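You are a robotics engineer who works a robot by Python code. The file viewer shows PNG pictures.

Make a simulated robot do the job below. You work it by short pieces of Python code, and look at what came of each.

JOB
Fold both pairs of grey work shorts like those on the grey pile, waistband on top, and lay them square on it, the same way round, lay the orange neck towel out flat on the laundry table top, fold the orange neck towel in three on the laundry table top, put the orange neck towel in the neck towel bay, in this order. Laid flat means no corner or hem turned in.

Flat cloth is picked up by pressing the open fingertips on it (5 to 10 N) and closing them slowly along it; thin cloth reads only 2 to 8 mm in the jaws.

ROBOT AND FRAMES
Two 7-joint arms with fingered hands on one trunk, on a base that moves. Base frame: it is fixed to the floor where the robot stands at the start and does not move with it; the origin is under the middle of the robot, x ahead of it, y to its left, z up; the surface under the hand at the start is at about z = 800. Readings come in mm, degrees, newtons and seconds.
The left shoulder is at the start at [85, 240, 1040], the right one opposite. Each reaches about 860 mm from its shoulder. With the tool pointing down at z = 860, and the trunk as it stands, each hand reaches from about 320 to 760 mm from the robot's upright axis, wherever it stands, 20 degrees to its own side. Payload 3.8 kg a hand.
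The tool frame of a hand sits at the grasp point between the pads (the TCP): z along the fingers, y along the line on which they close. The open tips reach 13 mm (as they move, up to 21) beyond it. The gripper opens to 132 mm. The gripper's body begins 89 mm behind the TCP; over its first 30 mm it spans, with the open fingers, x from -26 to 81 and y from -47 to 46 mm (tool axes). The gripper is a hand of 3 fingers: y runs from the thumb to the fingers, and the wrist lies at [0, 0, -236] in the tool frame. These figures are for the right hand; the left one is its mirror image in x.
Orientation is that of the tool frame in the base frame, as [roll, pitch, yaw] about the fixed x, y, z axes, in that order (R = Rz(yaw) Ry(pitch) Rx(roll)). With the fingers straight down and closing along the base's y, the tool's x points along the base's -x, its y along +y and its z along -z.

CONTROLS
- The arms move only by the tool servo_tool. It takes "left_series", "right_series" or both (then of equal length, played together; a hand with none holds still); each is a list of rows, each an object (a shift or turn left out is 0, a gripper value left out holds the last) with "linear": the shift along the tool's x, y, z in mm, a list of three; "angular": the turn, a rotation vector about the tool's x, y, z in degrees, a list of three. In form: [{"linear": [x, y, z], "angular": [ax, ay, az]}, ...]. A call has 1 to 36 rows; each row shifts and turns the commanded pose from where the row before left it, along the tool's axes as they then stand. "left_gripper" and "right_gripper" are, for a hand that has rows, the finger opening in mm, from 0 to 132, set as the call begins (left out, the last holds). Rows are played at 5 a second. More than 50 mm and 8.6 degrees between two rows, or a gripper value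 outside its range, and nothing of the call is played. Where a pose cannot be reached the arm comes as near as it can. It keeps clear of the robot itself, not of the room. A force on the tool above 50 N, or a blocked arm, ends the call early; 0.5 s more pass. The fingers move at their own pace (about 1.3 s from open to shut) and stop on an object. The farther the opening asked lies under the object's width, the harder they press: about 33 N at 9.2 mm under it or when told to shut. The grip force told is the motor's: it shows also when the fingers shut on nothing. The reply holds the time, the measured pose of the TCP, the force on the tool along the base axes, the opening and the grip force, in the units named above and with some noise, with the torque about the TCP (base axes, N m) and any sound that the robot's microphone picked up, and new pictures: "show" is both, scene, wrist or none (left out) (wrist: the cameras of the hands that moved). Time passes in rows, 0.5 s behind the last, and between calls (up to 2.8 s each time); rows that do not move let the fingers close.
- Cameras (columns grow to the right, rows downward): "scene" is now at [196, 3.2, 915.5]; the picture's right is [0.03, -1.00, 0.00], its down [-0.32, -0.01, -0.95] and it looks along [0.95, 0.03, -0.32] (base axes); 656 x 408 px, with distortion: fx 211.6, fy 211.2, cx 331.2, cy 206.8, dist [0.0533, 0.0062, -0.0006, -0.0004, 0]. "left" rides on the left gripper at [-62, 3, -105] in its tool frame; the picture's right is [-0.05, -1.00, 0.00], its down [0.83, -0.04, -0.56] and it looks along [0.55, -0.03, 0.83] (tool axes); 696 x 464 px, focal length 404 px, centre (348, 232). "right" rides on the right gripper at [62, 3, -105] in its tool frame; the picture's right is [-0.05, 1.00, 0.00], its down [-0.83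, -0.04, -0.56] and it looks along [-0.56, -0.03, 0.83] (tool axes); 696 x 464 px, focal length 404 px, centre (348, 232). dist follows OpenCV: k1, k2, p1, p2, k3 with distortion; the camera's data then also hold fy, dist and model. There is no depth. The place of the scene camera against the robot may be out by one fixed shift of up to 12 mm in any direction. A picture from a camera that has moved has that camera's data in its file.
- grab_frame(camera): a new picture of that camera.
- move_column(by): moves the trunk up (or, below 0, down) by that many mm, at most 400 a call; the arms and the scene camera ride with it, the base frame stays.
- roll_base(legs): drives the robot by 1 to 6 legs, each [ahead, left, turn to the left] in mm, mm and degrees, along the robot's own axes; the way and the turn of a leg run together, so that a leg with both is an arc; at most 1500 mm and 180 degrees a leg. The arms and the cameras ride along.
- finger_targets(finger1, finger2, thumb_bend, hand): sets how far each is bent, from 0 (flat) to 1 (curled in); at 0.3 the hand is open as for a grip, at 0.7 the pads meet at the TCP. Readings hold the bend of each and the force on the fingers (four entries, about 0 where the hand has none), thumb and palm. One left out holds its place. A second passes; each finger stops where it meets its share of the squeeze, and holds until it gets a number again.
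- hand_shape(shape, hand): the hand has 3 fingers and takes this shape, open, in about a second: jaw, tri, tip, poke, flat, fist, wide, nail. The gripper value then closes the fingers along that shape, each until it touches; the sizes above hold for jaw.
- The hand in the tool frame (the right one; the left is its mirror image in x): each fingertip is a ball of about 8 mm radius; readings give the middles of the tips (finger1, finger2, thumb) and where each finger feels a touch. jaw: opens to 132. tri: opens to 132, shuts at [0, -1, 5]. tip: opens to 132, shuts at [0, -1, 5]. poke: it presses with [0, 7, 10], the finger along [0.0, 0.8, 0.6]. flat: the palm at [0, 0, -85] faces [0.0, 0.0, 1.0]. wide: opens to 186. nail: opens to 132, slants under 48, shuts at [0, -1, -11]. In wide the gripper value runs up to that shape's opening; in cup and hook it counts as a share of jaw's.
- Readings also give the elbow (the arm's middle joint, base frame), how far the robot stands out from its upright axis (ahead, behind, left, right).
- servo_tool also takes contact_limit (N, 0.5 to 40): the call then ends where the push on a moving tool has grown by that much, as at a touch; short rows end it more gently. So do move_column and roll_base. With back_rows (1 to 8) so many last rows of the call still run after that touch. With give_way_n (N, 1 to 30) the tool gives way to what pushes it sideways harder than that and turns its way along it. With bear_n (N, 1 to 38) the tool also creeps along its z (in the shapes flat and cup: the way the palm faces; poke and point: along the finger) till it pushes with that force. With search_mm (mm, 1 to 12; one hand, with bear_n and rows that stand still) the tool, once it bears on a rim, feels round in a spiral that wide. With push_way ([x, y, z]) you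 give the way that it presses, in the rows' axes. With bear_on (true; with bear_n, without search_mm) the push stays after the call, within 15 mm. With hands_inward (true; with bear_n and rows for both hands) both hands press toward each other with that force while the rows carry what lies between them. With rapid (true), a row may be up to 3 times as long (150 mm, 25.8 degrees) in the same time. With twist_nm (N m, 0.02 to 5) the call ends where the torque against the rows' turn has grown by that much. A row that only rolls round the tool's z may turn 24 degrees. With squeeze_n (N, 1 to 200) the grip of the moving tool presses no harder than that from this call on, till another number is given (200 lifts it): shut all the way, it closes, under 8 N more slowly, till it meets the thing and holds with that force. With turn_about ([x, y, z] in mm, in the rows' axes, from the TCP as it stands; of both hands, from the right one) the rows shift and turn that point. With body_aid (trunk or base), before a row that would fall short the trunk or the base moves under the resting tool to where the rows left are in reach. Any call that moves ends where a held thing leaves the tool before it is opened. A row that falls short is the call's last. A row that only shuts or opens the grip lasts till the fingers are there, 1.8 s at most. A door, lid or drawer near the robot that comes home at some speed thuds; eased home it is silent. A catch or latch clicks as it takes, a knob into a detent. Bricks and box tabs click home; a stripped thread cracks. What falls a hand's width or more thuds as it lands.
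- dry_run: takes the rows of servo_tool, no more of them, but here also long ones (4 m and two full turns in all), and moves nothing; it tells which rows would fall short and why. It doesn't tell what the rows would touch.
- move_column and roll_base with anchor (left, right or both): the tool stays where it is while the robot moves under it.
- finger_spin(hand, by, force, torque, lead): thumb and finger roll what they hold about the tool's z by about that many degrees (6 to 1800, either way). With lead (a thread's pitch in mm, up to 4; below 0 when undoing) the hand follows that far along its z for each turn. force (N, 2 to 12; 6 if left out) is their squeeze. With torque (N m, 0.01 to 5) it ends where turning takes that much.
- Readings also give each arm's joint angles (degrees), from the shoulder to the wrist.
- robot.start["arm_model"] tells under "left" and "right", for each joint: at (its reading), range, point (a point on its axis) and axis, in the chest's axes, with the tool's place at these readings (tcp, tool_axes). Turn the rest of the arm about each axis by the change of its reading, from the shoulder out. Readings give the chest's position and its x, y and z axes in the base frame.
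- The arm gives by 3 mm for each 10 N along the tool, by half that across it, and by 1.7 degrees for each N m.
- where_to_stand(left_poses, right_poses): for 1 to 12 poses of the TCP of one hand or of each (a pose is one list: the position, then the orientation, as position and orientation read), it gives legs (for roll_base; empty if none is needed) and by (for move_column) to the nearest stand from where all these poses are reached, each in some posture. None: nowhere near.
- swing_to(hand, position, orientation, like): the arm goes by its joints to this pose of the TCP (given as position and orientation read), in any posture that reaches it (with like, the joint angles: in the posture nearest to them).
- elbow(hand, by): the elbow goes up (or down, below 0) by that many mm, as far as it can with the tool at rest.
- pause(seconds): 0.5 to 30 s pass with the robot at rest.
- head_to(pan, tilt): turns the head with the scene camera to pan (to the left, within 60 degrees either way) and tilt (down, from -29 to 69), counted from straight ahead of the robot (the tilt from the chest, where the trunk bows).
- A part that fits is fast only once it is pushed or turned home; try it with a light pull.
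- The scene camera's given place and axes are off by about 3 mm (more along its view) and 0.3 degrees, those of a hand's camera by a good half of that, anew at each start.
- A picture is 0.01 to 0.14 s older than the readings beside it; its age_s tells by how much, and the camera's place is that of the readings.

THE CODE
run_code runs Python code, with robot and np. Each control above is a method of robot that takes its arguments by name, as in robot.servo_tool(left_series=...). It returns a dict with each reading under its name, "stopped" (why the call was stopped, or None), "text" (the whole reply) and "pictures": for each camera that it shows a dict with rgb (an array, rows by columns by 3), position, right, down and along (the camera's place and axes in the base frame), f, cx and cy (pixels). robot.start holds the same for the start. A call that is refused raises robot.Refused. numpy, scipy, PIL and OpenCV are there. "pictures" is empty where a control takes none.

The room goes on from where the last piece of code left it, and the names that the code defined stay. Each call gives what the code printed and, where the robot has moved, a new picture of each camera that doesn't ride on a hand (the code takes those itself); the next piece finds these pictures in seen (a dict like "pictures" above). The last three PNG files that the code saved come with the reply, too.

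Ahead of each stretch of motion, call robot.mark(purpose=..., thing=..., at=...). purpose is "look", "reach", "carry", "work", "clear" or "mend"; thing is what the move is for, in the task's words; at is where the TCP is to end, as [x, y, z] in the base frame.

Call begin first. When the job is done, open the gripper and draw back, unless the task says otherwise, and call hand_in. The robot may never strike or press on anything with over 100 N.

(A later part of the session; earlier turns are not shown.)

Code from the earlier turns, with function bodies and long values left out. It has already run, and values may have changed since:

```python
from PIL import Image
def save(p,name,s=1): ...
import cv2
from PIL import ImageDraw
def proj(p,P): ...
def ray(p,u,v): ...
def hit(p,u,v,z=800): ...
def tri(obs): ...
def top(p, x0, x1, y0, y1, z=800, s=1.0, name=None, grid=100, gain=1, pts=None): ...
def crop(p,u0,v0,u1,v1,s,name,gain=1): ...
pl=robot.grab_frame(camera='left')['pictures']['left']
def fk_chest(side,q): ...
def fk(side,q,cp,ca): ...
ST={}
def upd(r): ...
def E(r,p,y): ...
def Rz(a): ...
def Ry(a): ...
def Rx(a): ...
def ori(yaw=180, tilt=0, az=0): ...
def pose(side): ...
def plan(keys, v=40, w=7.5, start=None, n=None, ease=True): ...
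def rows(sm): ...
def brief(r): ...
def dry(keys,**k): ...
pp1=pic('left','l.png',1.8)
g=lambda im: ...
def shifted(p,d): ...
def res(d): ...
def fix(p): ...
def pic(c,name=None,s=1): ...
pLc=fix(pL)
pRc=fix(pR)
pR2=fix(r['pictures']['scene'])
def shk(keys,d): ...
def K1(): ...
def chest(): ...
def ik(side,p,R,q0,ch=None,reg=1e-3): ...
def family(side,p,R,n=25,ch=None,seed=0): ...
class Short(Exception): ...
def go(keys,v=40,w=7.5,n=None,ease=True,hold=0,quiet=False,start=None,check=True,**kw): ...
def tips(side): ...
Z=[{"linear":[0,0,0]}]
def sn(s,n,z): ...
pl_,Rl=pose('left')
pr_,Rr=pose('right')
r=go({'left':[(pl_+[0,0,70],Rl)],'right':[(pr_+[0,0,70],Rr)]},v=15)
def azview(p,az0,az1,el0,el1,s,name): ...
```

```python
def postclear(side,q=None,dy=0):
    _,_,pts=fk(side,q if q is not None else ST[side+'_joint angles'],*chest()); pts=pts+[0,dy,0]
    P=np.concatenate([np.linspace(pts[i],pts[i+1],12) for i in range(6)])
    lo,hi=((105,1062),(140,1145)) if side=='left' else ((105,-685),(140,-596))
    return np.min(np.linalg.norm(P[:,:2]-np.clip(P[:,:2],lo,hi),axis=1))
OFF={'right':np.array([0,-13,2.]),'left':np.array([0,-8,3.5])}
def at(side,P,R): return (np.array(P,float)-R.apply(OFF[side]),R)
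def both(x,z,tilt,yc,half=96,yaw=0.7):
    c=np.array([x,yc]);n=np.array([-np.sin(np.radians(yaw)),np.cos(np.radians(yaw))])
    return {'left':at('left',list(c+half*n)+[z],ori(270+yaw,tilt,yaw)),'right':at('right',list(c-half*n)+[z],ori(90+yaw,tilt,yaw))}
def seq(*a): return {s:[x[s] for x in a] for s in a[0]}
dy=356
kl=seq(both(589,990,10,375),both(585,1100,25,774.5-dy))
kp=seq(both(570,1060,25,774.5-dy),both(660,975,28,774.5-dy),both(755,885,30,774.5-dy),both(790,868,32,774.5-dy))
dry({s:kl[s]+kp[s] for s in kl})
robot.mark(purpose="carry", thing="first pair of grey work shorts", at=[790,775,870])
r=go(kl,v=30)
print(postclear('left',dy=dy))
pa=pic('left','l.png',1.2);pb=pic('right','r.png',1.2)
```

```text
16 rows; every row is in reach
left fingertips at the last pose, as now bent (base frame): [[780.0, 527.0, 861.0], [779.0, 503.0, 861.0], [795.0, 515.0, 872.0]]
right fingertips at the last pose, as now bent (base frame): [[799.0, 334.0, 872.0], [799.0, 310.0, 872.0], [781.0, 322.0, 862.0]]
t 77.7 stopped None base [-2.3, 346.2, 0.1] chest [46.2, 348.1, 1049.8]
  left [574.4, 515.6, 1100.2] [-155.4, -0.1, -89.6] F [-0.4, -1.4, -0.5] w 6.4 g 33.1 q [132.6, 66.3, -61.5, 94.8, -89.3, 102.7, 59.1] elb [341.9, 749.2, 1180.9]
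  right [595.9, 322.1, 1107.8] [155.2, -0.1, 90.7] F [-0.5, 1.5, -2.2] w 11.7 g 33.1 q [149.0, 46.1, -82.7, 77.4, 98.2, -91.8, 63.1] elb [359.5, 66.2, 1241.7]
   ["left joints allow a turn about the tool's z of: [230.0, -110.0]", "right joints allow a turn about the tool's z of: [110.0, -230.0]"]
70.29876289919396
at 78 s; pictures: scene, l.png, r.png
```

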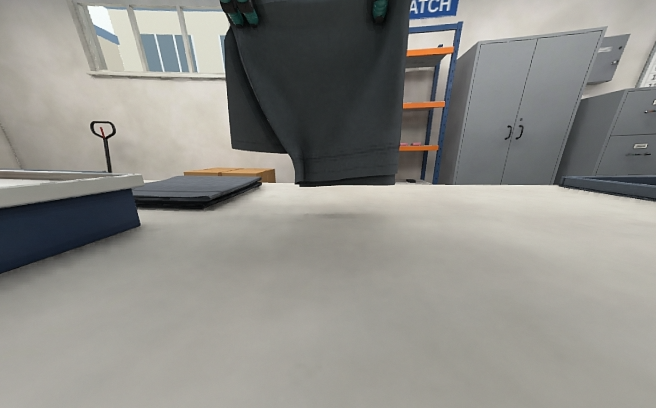

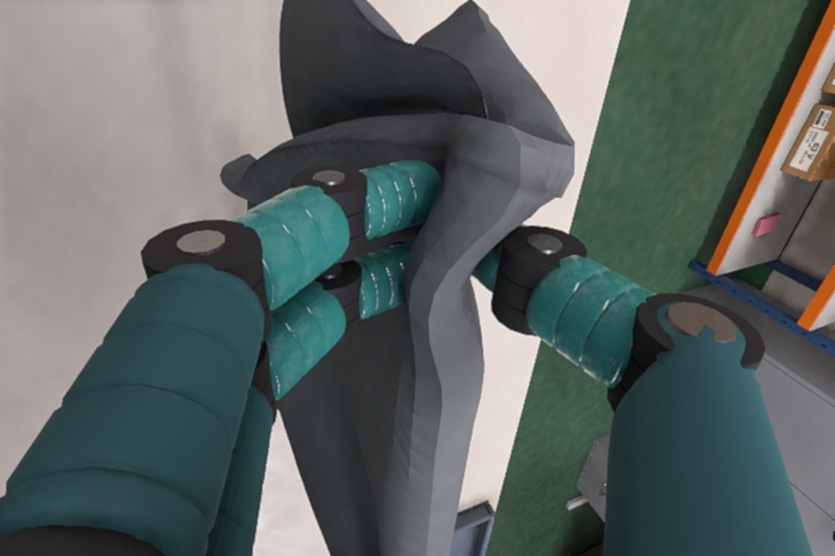

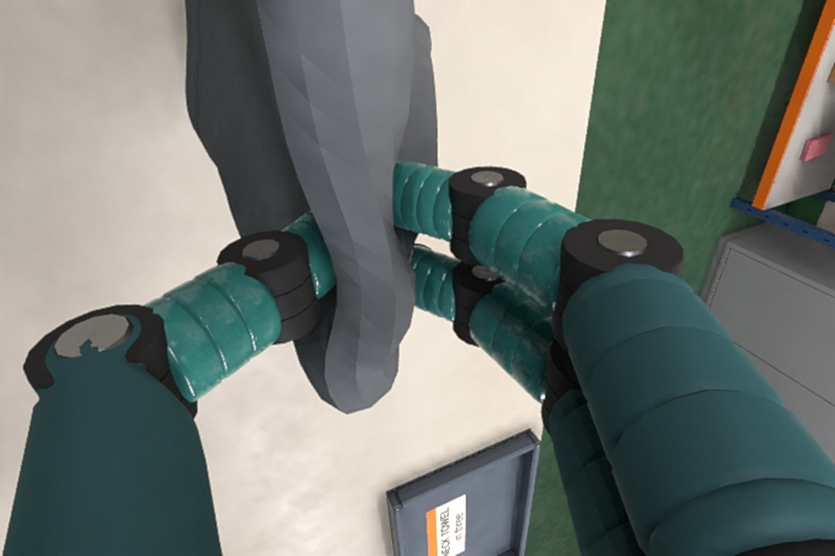

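```python
for dy in (320,335):
    kp=seq(both(580,1062,25,774.5-dy),both(660,975,28,774.5-dy),both(755,885,32,774.5-dy),both(790,868,36,774.5-dy))
    print(dy,postclear('left',dy=dy)); dry(kp)
    for s in kp:
        q=np.array(ST[s+'_joint angles'])
        for P,R in kp[s]:
            q,e=ik(s,P,R,q,reg=1e-2); print(s,q.round(),round(e,1),postclear('left',q,dy).round() if s=='left' else '')
```

```text
320 100.90895367736854
11 rows; every row is in reach
left fingertips at the last pose, as now bent (base frame): [[783.0, 563.0, 862.0], [782.0, 539.0, 861.0], [797.0, 552.0, 874.0]]
right fingertips at the last pose, as now bent (base frame): [[801.0, 370.0, 873.0], [802.0, 346.0, 873.0], [784.0, 358.0, 862.0]]
left [127.  73. -62. 102. -90.  98.  59.] 0.0 84.0
left [ 118.   68.  -67.   95. -102.   85.   55.] 0.0 94.0
left [ 111.   57.  -71.   75. -111.   69.   47.] 0.0 113.0
left [ 110.   53.  -72.   67. -114.   63.   45.] 0.0 119.0
right [147.  42. -84.  79.  96. -89.  68.] 0.0 
right [138.  37. -89.  70.  88. -77.  64.] 0.0 
right [128.  24. -91.  42.  84. -64.  50.] 0.0 
right [125.  16. -91.  26.  83. -59.  42.] 0.0 
335 88.40046034190065
10 rows; every row is in reach
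left fingertips at the last pose, as now bent (base frame): [[783.0, 548.0, 862.0], [782.0, 524.0, 861.0], [798.0, 537.0, 874.0]]
right fingertips at the last pose, as now bent (base frame): [[801.0, 355.0, 873.0], [802.0, 331.0, 873.0], [784.0, 343.0, 862.0]]
left [128.  71. -62. 102. -90.  99.  61.] 0.0 77.0
left [ 119.   66.  -67.   94. -102.   85.   56.] 0.0 85.0
left [ 112.   55.  -72.   74. -111.   70.   49.] 0.0 102.0
left [ 110.   51.  -73.   67. -115.   63.   47.] 0.0 108.0
right [147.  44. -84.  81.  96. -88.  68.] 0.0 
right [138.  39. -89.  72.  88. -77.  63.] 0.0 
right [128.  27. -91.  46.  83. -64.  51.] 0.0 
right [125.  20. -92.  32.  82. -58.  45.] 0.0
at 82 s; pictures: scene
```

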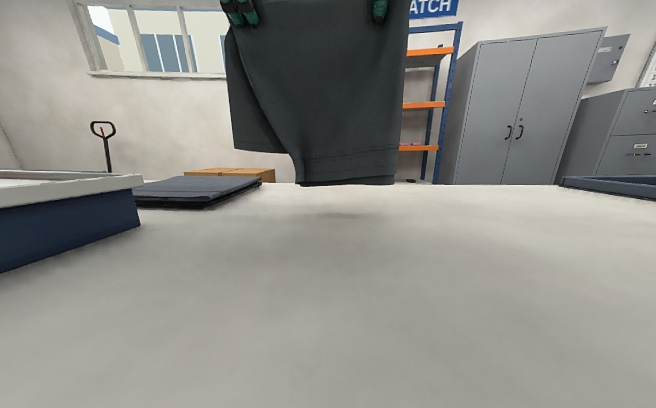

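```python
ps=pic('scene');print(ps['position'])
crop(ps,0,150,280,290,5,'a.png',1.3)
crop(pLc,80,140,300,250,6,'b.png',1.2)
crop(pl,400,30,696,300,4,'c.png',1.5)
```

```text
[198.93003045 358.76638463 914.18433166]
at 82 s; pictures: a.png, b.png, c.png
```

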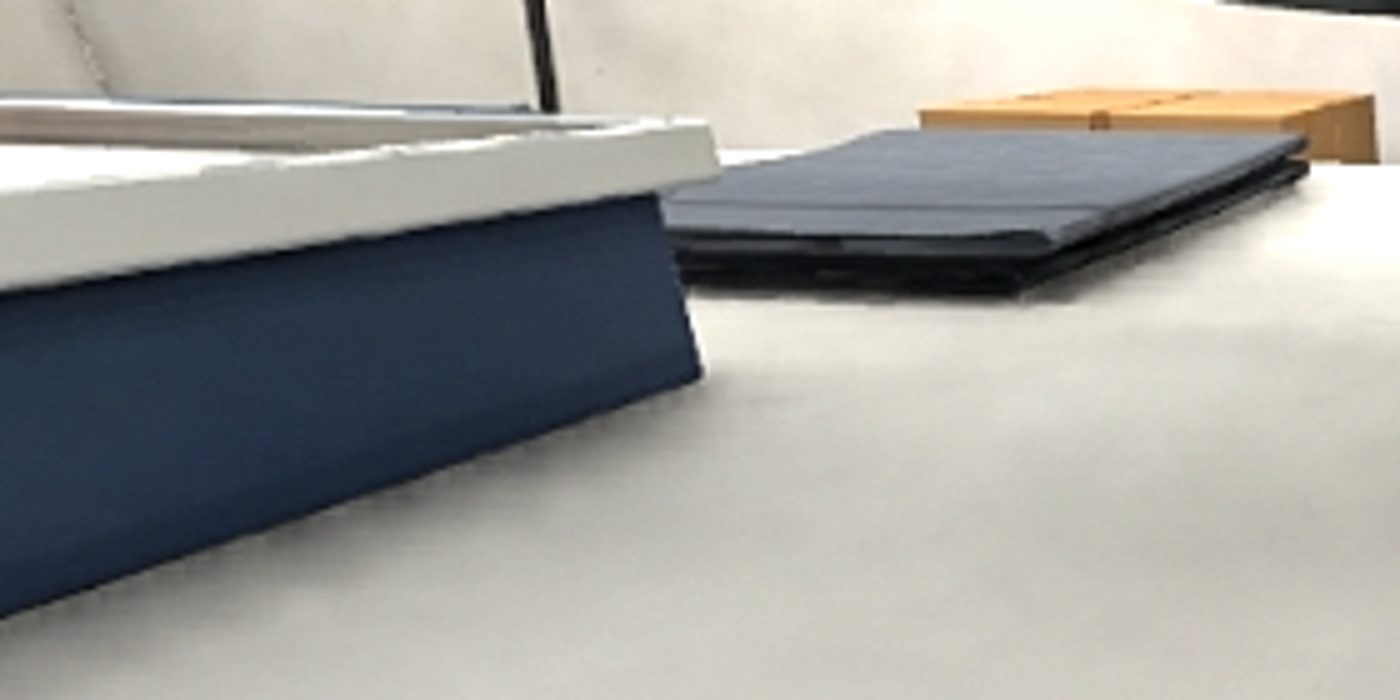

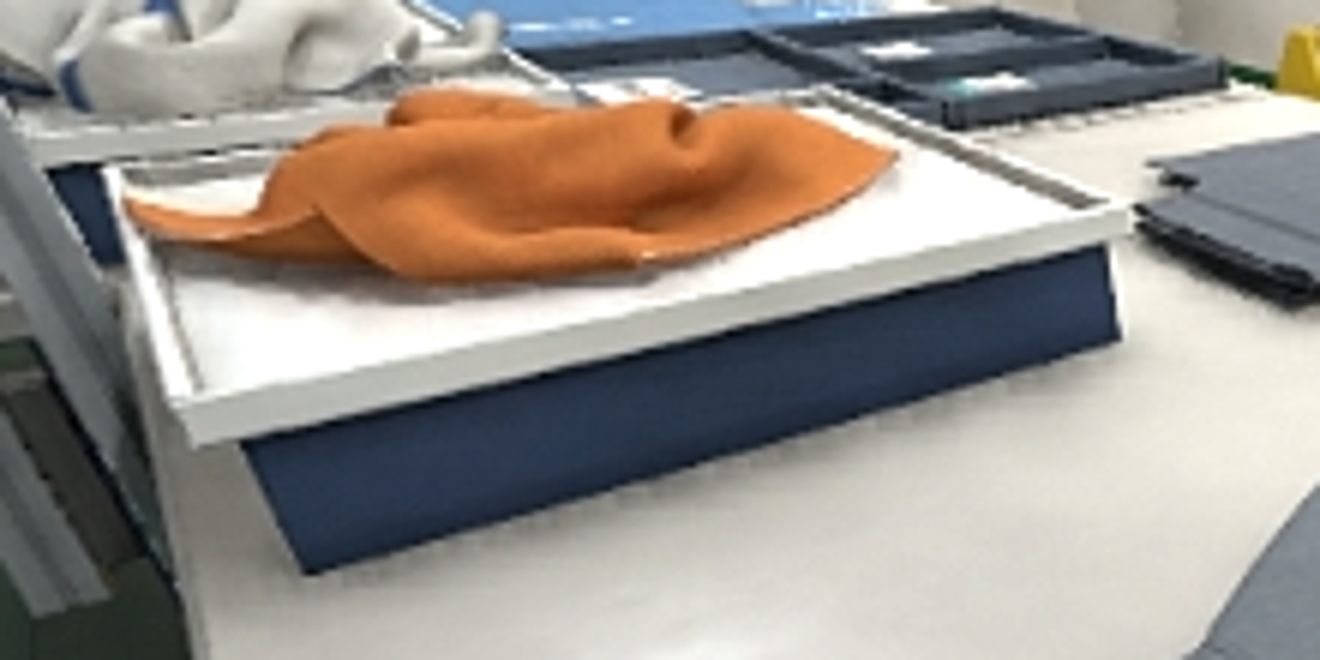

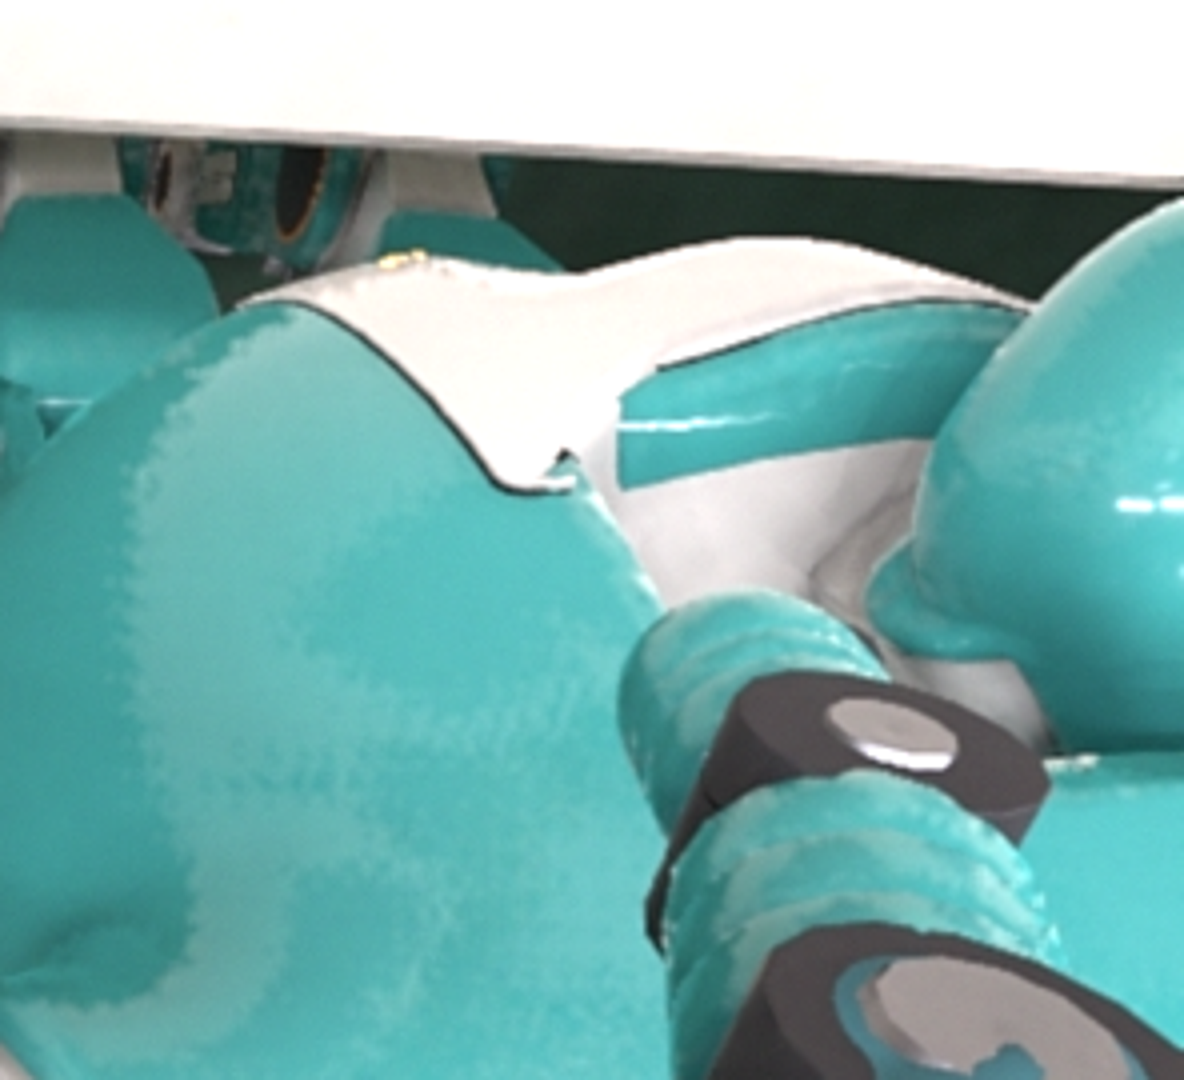

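```python
print('rim far',tri([(ps,708/5,150+122/5),(pLc,80+1130/6,140+205/6)]))
print('base far',tri([(ps,703/5,150+376/5),(pLc,80+1122/6,140+340/6)]))
print('near base',hit(pLc,80+305/6,140+577/6,802))
for z in (870,880): print(z,[hit(pLc,80+u/6,140+v/6,z).round() for u,v in [(183,405),(1130,205),(103,166),(822,86)]])
print('pile nearR',tri([(pp1,693/1.8,770/1.8),(ps,1055/5,150+238/5)]),'farR',tri([(pp1,939/1.8,395/1.8),(ps,1305/5,150+136/5)]),'farL',tri([(pp1,605/1.8,177/1.8),(ps,885/5,150+130/5)]))
print(hit(ps,1020/5,150+293/5,802))
```

```text
rim far (array([498.06689848, 663.27338542, 876.51772572]), [array([0.1, 0.1]), array([-0.1, -0. ])])
base far (array([489.06579774, 674.51053279, 800.69472044]), [array([-0., -0.]), array([-0.,  0.])])
near base [166.39323238 669.5651358  802.        ]
870 [array([158., 679., 870.]), array([509., 683., 870.]), array([ 155., 1108.,  870.]), array([ 508., 1113.,  870.])]
880 [array([160., 648., 880.]), array([492., 652., 880.]), array([ 157., 1054.,  880.]), array([ 491., 1059.,  880.])]
pile nearR (array([583.6783698 , 625.43386919, 824.23375175]), [array([-0.3, -0.1]), array([ 0.1, -0. ])]) farR (array([844.91010085, 634.85302319, 832.57378379]), [array([-1.1, -0. ]), array([ 0.3, -0.1])]) farL (array([844.91956003, 903.7766996 , 830.86938702]), [array([-0.8,  0. ]), array([ 0.4, -0. ])])
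[582.52825093 642.26680613 802.        ]
at 82 s; pictures: none, as the robot has not moved
```

```python
def asif(keys,new):
    x1,y1,h1=ST['robot x, y, heading'];x2,y2,h2=new
    Rr=Rz(h1-h2)
    return {s:[(Rr.apply(np.array(p,float)-[x2,y2,0])+[x1,y1,0],Rr*R) for p,R in k] for s,k in keys.items()}
def legto(x,y,h):
    # one arc leg that ends at (x,y,h)
    x1,y1,h1=ST['robot x, y, heading']; d=Rz(-h1).apply([x-x1,y-y1,0])[:2]; return [float(d[0]),float(d[1]),float(h-h1)]
def both(x,z,tilt,yc,half=96,yaw=0.7,az=(0,0)):
    c=np.array([x,yc]);n=np.array([-np.sin(np.radians(yaw)),np.cos(np.radians(yaw))])
    return {'left':at('left',list(c+half*n)+[z],ori(270+yaw,tilt,yaw+az[0])),'right':at('right',list(c-half*n)+[z],ori(90+yaw,tilt,yaw+az[1]))}
def KP(): return seq(both(585,1100,26,774.5,az=(0,8)),both(575,1062,26,774.5,az=(0,8)),both(655,978,30,774.5,az=(0,10)),both(750,888,35,774.5,az=(0,14)),both(785,870,38,774.5,az=(0,15)))
for new in [(-2,515,12),(-2,515,14),(-2,515,16)]:
    k=asif(KP(),new); print(new); dry(k)
    for s in k:
        q=np.array(ST[s+'_joint angles'])
        for P,R in k[s]: q,e=ik(s,P,R,q,reg=1e-2)
        print(s,q.round(),round(e,1))
```

```text
(-2, 515, 12)
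13 rows; every row is in reach
left fingertips at the last pose, as now bent (base frame): [[837.0, 546.0, 864.0], [831.0, 523.0, 863.0], [848.0, 532.0, 876.0]]
right fingertips at the last pose, as now bent (base frame): [[814.0, 353.0, 877.0], [812.0, 329.0, 873.0], [796.0, 345.0, 864.0]]
left [ 110.   43.  -68.   45. -105.   55.   17.] 0.0
right [124.  21. -91.  32.  82. -55.  56.] 0.0
(-2, 515, 14)
12 rows; every row is in reach
left fingertips at the last pose, as now bent (base frame): [[843.0, 517.0, 864.0], [837.0, 494.0, 863.0], [854.0, 502.0, 876.0]]
right fingertips at the last pose, as now bent (base frame): [[813.0, 325.0, 877.0], [810.0, 301.0, 873.0], [795.0, 318.0, 864.0]]
left [ 112.   39.  -67.   39. -104.   55.   14.] 0.0
right [124.  26. -92.  39.  81. -55.  61.] 0.0
(-2, 515, 16)
13 rows; every row is in reach
left fingertips at the last pose, as now bent (base frame): [[849.0, 488.0, 864.0], [842.0, 465.0, 863.0], [859.0, 472.0, 876.0]]
right fingertips at the last pose, as now bent (base frame): [[812.0, 296.0, 877.0], [808.0, 273.0, 873.0], [794.0, 290.0, 864.0]]
left [ 114.   33.  -67.   31. -103.   54.    9.] 0.0
right [124.  31. -93.  45.  79. -56.  65.] 0.0
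at 82 s; pictures: scene
```

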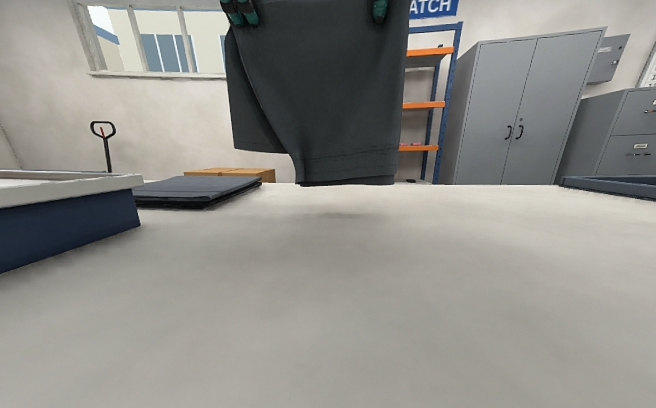

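```python
k=asif(seq(both(600,1100,25,774.5,az=(0,6))),(-2,515,14))
r=go(k,v=20,quiet=True)
r=upd(robot.roll_base(legs=[[8,169,14]])); brief(r)
ps=pic('scene','a.png',2); pa=pic('left','l.png',1.2);pb=pic('right','r.png',1.2)
```

```text
t 85.6 stopped None base [-14.4, 512.6, 14.1] chest [33.0, 525.1, 1050.3]
  left [578.8, 869.2, 1100.4] [-154.8, 0.3, -89.2] F [-0.1, -0.4, -1.2] w 6.4 g 33.1 q [129.8, 63.0, -61.4, 73.7, -92.0, 96.1, 27.9] elb [241.3, 975.8, 1171.5]
  right [599.2, 674.8, 1108.9] [155.0, -2.8, 91.3] F [-0.1, 0.3, -1.2] w 11.7 g 32.4 q [149.2, 33.8, -84.7, 58.8, 95.7, -93.2, 69.4] elb [394.4, 396.8, 1235.2]
at 87 s; pictures: scene, a.png, l.png, r.png
```

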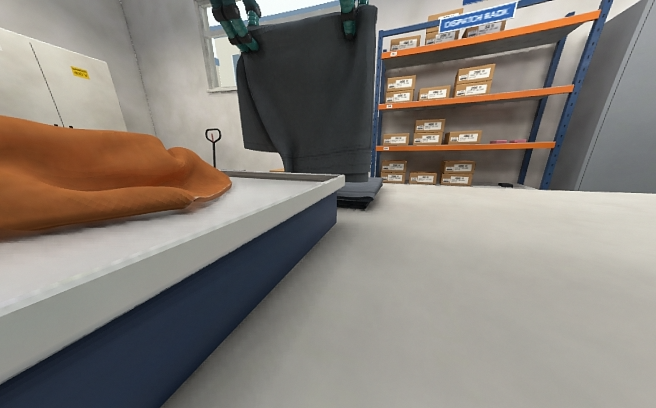

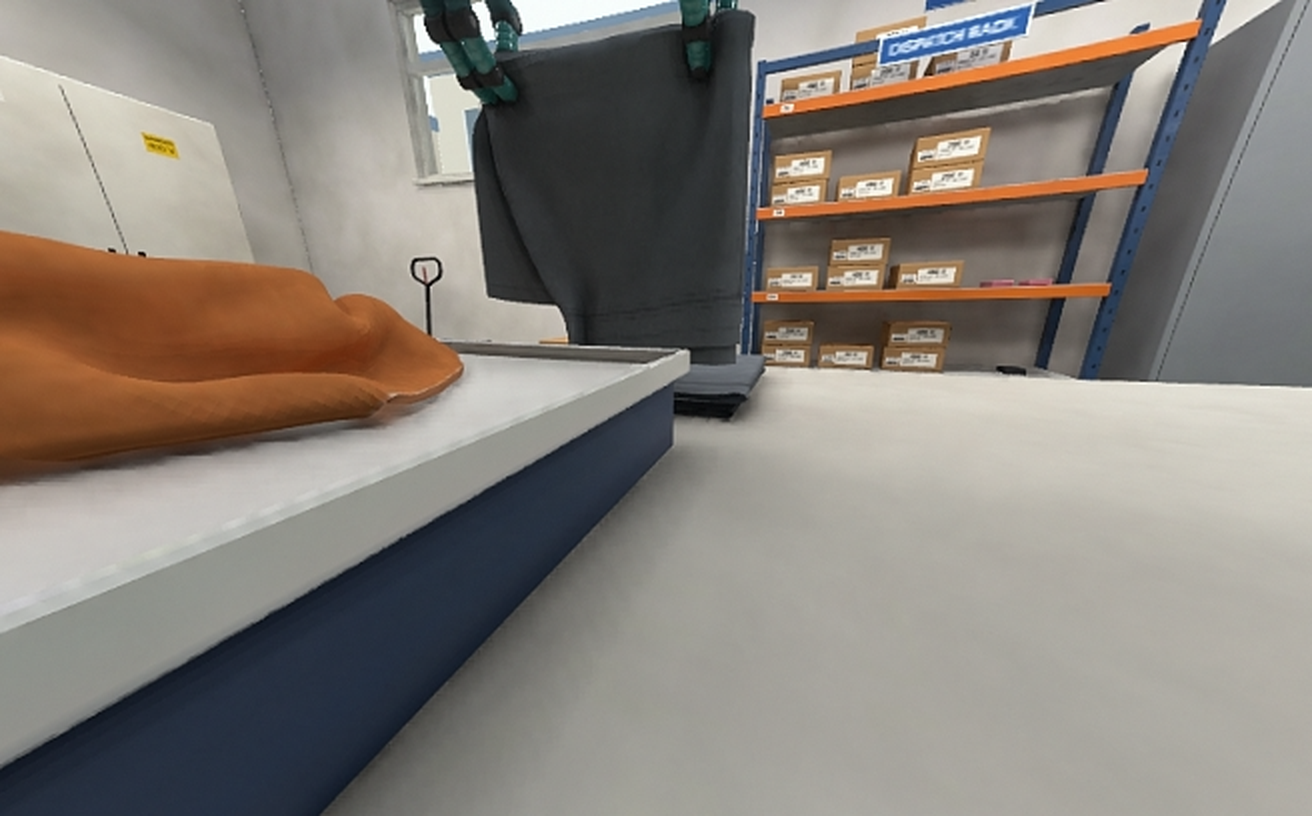

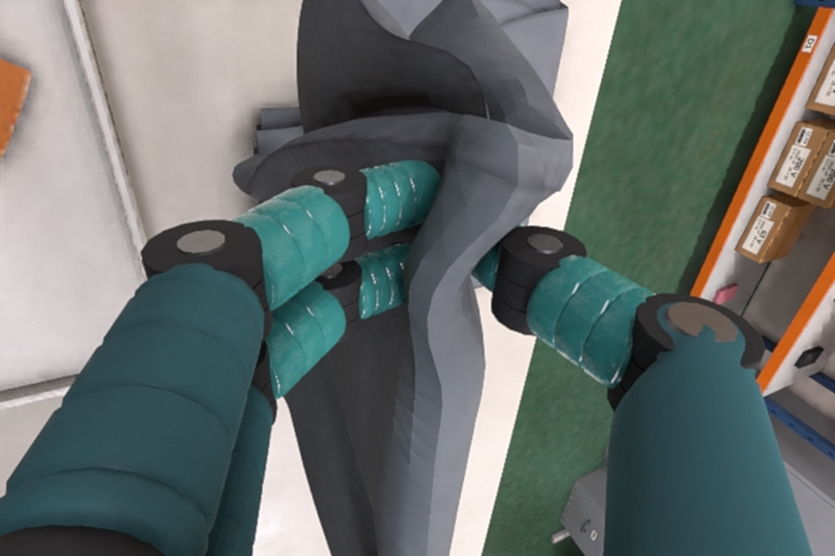

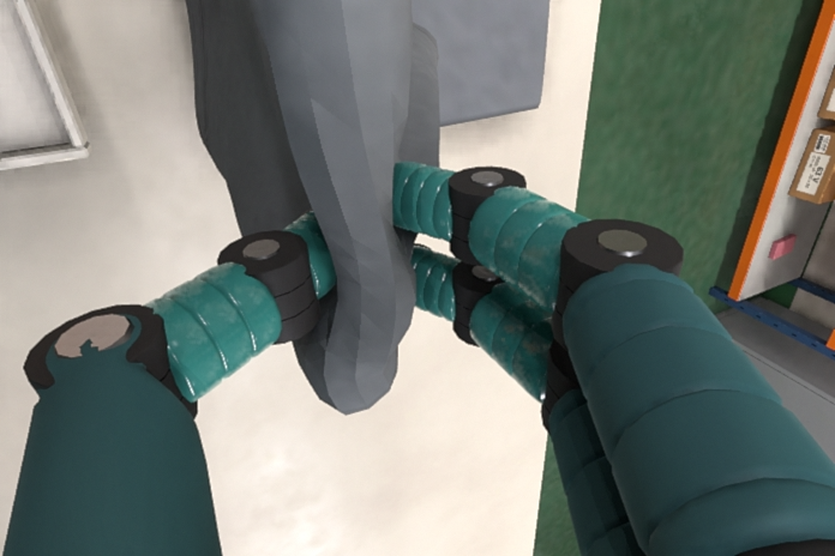

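```python
def hitx(p,u,v,x):
    d=ray(p,u,v); return p['position']+d*(x-p['position'][0])/d[0]
for x in (575,590,605):
    print(x,[hitx(ps,u/2,v/2,x).round() for u,v in [(737,362),(742,250),(750,100),(754,15),(570,335),(487,298),(476,110)]])
crop(ps,220,0,400,220,5,'a.png',1.8)
top(pb,500,950,550,950,z=830,s=2,name='b.png',grid=50)
top(pa,500,950,600,1000,z=828,s=2,name='c.png',grid=50)
```

```text
575 [array([575., 635., 859.]), array([575., 636., 956.]), array([ 575.,  636., 1065.]), array([ 575.,  637., 1116.]), array([575., 812., 879.]), array([575., 912., 916.]), array([ 575.,  898., 1087.])]
590 [array([590., 638., 857.]), array([590., 638., 958.]), array([ 590.,  639., 1070.]), array([ 590.,  639., 1124.]), array([590., 821., 878.]), array([590., 925., 916.]), array([ 590.,  910., 1094.])]
605 [array([605., 640., 855.]), array([605., 641., 959.]), array([ 605.,  641., 1076.]), array([ 605.,  642., 1132.]), array([605., 830., 876.]), array([605., 938., 916.]), array([ 605.,  922., 1100.])]
at 87 s; pictures: a.png, b.png, c.png
```

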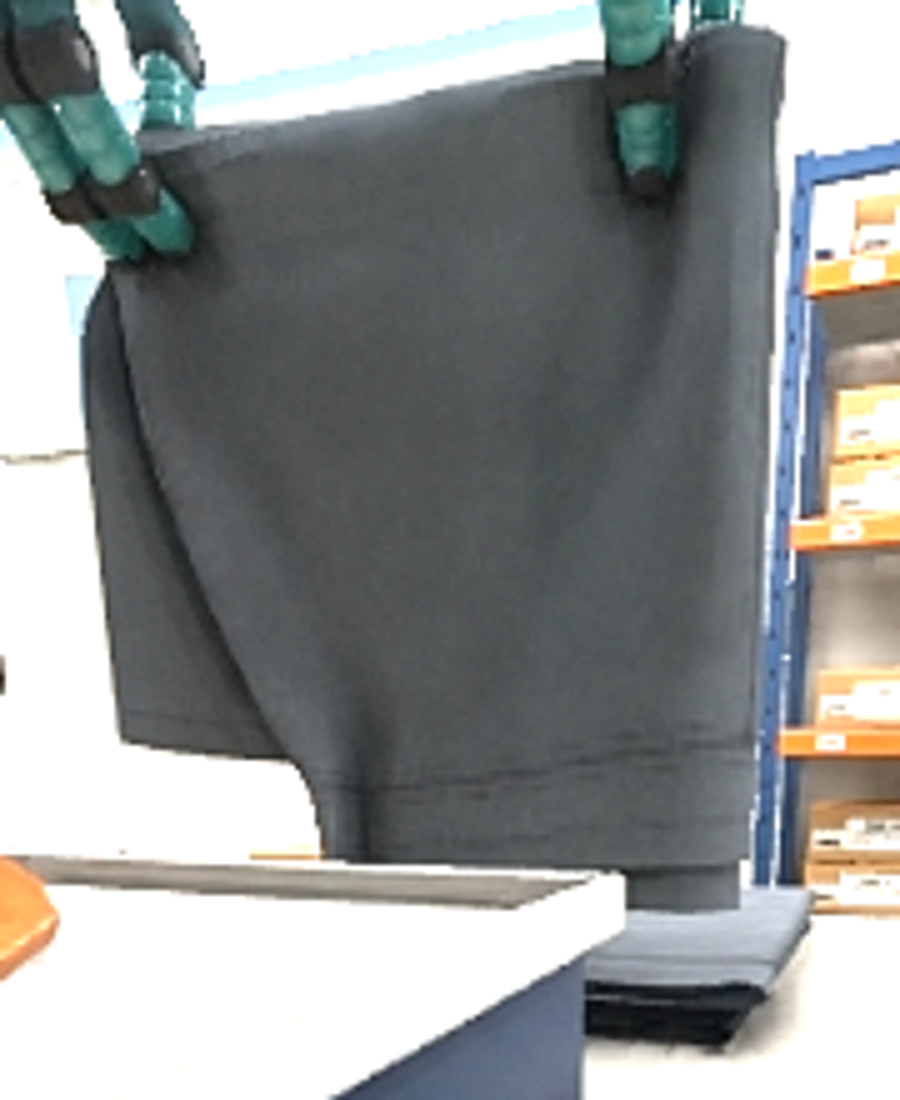

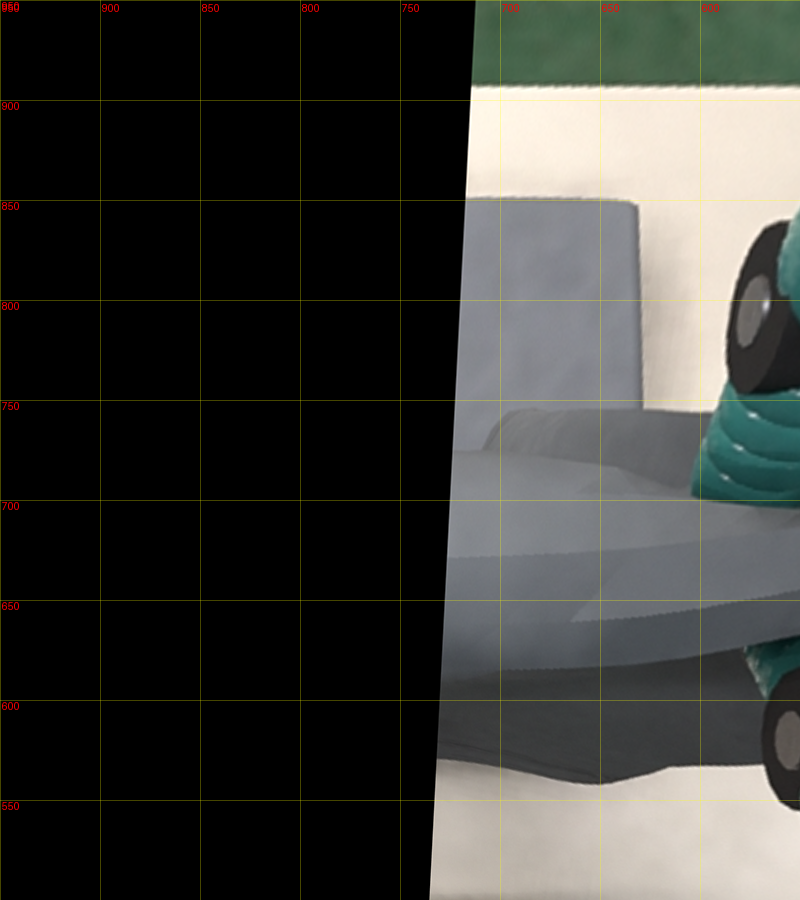

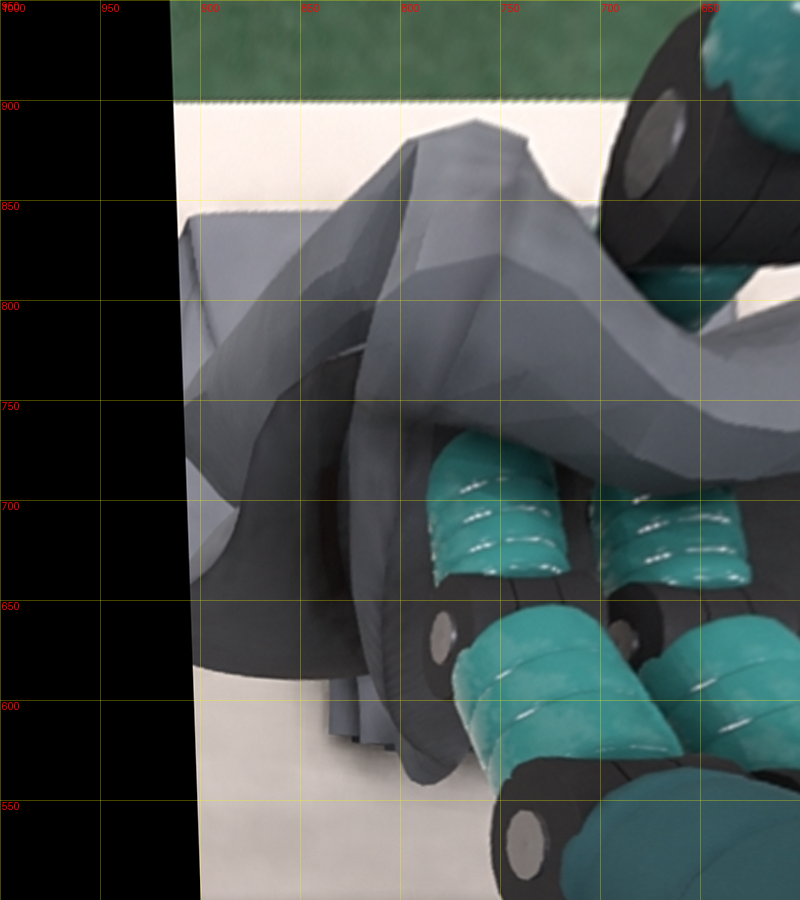

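```python
yc=770
k=seq(both(580,1070,25,yc,az=(0,6)),both(640,1008,27,yc,az=(0,8)),both(700,950,30,yc,az=(0,10)))
r=go(k,v=25)
ps=pic('scene'); crop(ps,200,40,420,230,5,'a.png',1.6); pa=pic('left','l.png',1.2);pb=pic('right','r.png',1.2)
```

```text
t 90.3 stopped None base [-14.5, 512.8, 14.1] chest [32.9, 525.0, 1050.0]
  left [690.1, 864.9, 949.9] [-149.9, 0.0, -89.3] F [-0.7, -0.1, -0.1] w 6.5 g 33.5 q [116.8, 51.0, -65.0, 59.8, -101.8, 74.1, 22.5] elb [289.4, 941.6, 1094.1]
  right [710.8, 674.6, 957.9] [150.4, -4.9, 92.1] F [0.3, 0.6, -0.5] w 11.4 g 33.2 q [132.9, 31.3, -88.5, 51.8, 84.5, -73.6, 64.8] elb [431.5, 402.9, 1140.5]
   ["left joints allow a turn about the tool's z of: [190.0, -150.0]", "right joints allow a turn about the tool's z of: [110.0, -230.0]"]
at 91 s; pictures: scene, a.png, l.png, r.png
```

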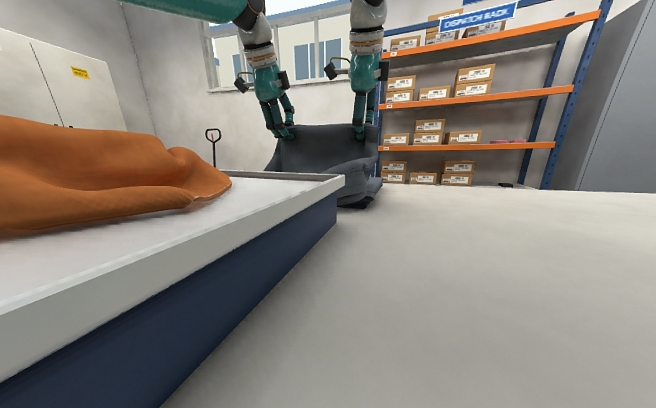

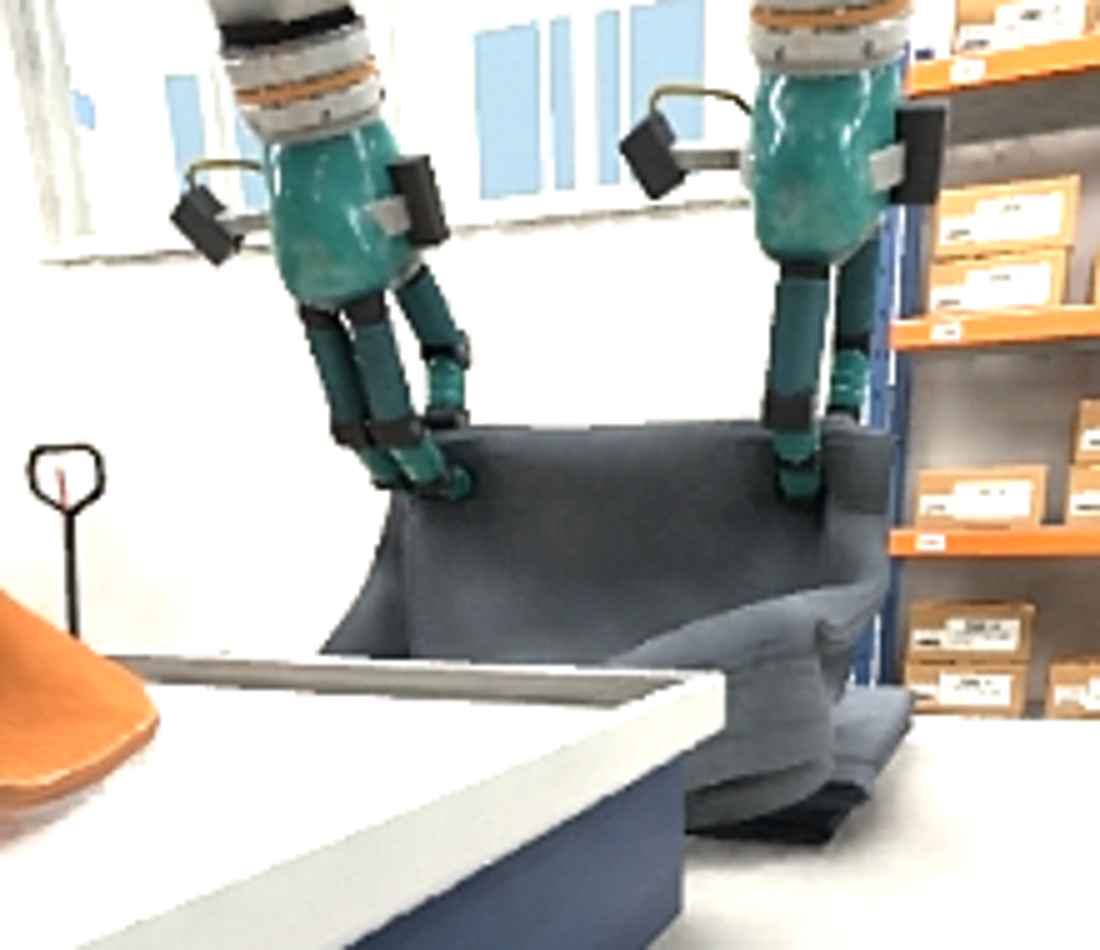

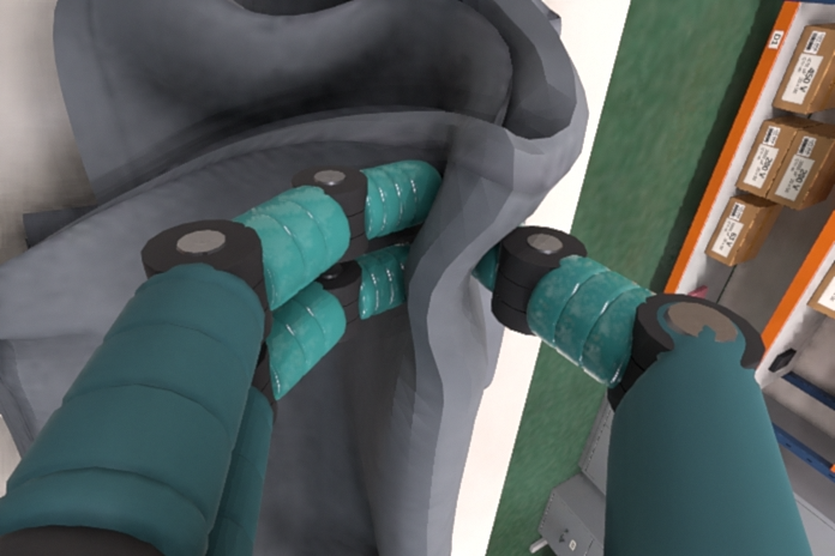

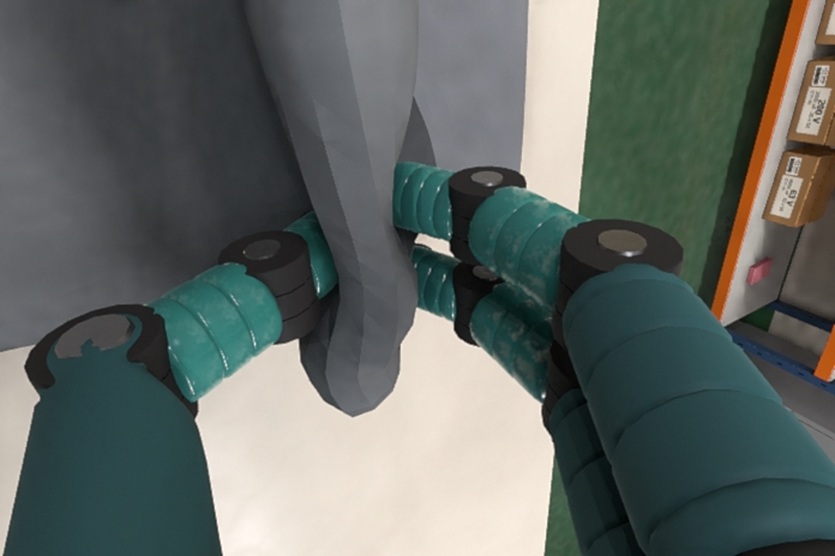

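```python
k=seq(both(790,945,40,yc,az=(0,14)))
r=go(k,v=20)
ps=pic('scene'); crop(ps,200,40,420,230,5,'a.png',1.6); pa=pic('left','l.png',1.2);pb=pic('right','r.png',1.2)
```

```text
t 92.3 stopped None base [-14.5, 512.8, 14.1] chest [32.9, 525.3, 1050.0]
  left [779.0, 867.7, 941.2] [-140.2, 0.1, -89.2] F [-0.3, -1.3, -0.7] w 6.7 g 33.2 q [119.6, 33.5, -63.4, 25.1, -102.7, 58.7, 5.0] elb [330.8, 852.9, 1084.5]
  right [800.8, 674.2, 953.1] [140.9, -8.6, 94.0] F [-0.2, 1.9, -0.6] w 11.3 g 33.3 q [128.4, 22.1, -85.5, 25.7, 80.7, -60.4, 49.6] elb [424.4, 446.2, 1106.9]
   ["left joints allow a turn about the tool's z of: [170.0, -170.0]", "right joints allow a turn about the tool's z of: [120.0, -220.0]"]
at 92 s; pictures: scene, a.png, l.png, r.png
```

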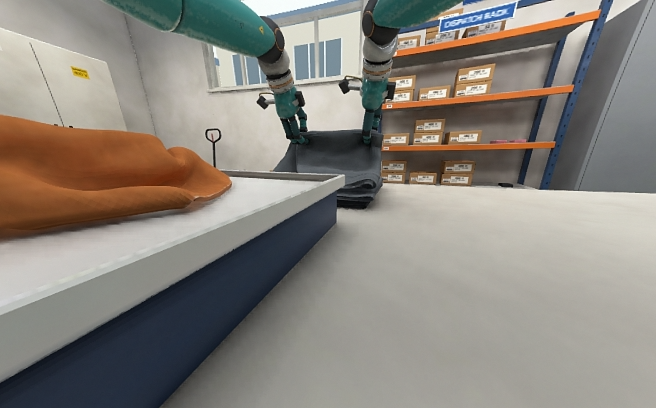

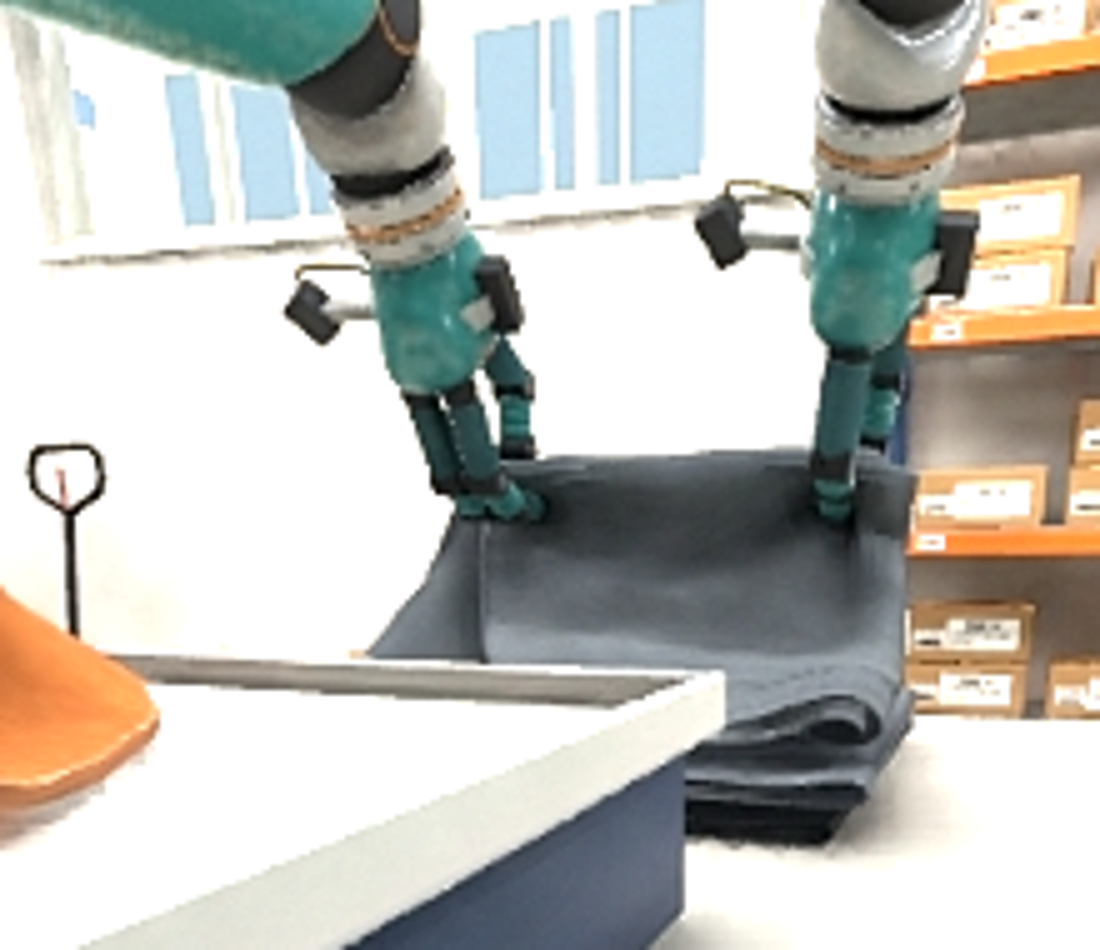

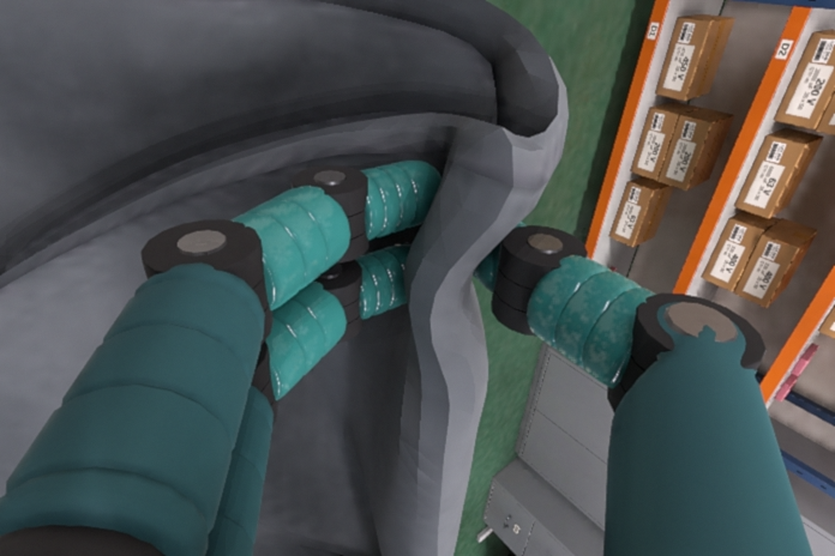

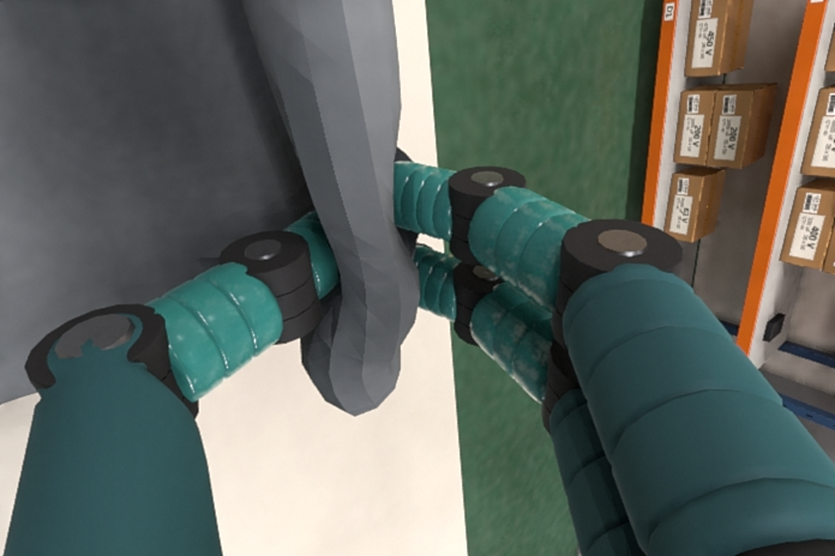

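```python
robot.mark(purpose="mend", thing="first pair of grey work shorts", at=[793,770,882])
k=seq(both(720,1025,32,yc,az=(0,10)),both(640,1095,26,yc,az=(0,7)),both(560,1088,20,yc,az=(0,4)),both(550,1050,20,yc,az=(0,4)))
r=go(k,v=28,hold=2)
ps=pic('scene'); crop(ps,200,10,420,230,4,'a.png',1.6)
k=seq(both(620,1030,24,yc,az=(0,6)),both(680,992,28,yc,az=(0,9)),both(725,950,32,yc,az=(0,11)))
r=go(k,v=22)
ps=pic('scene'); crop(ps,200,40,420,230,5,'b.png',1.6); pa=pic('left','l.png',1.2)
```

```text
t 95.8 stopped None base [-14.5, 512.8, 14.1] chest [32.9, 525.2, 1050.7]
  left [542.2, 865.6, 1050.0] [-159.6, -0.3, -89.2] F [0.4, -1.0, -0.3] w 6.7 g 33.3 q [123.3, 67.5, -59.3, 85.1, -89.4, 97.1, 33.8] elb [226.5, 1000.7, 1145.3]
  right [562.6, 673.8, 1056.3] [159.9, -1.6, 90.7] F [0.2, 0.4, -1.3] w 11.3 g 33.2 q [144.6, 36.2, -82.0, 70.1, 96.4, -94.4, 78.1] elb [412.8, 380.5, 1217.1]
   ["left joints allow a turn about the tool's z of: [200.0, -130.0]", "right joints allow a turn about the tool's z of: [90.0, -250.0]"]
t 99.0 stopped None base [-14.5, 512.8, 14.1] chest [31.9, 525.3, 1052.8]
  left [712.4, 867.1, 949.1] [-148.5, 0.3, -89.6] F [0.7, -0.3, -0.1] w 6.7 g 33.4 q [116.7, 46.4, -63.9, 51.6, -103.3, 71.7, 18.0] elb [304.3, 921.9, 1089.1]
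  right [737.1, 672.9, 958.6] [148.5, -5.7, 92.6] F [-0.6, 0.8, -0.3] w 11.3 g 33.2 q [131.1, 29.4, -87.4, 45.2, 83.1, -70.8, 60.1] elb [430.9, 413.4, 1134.8]
   ["left joints allow a turn about the tool's z of: [190.0, -150.0]", "right joints allow a turn about the tool's z of: [110.0, -230.0]"]
at 99 s; pictures: scene, a.png, b.png, l.png
```

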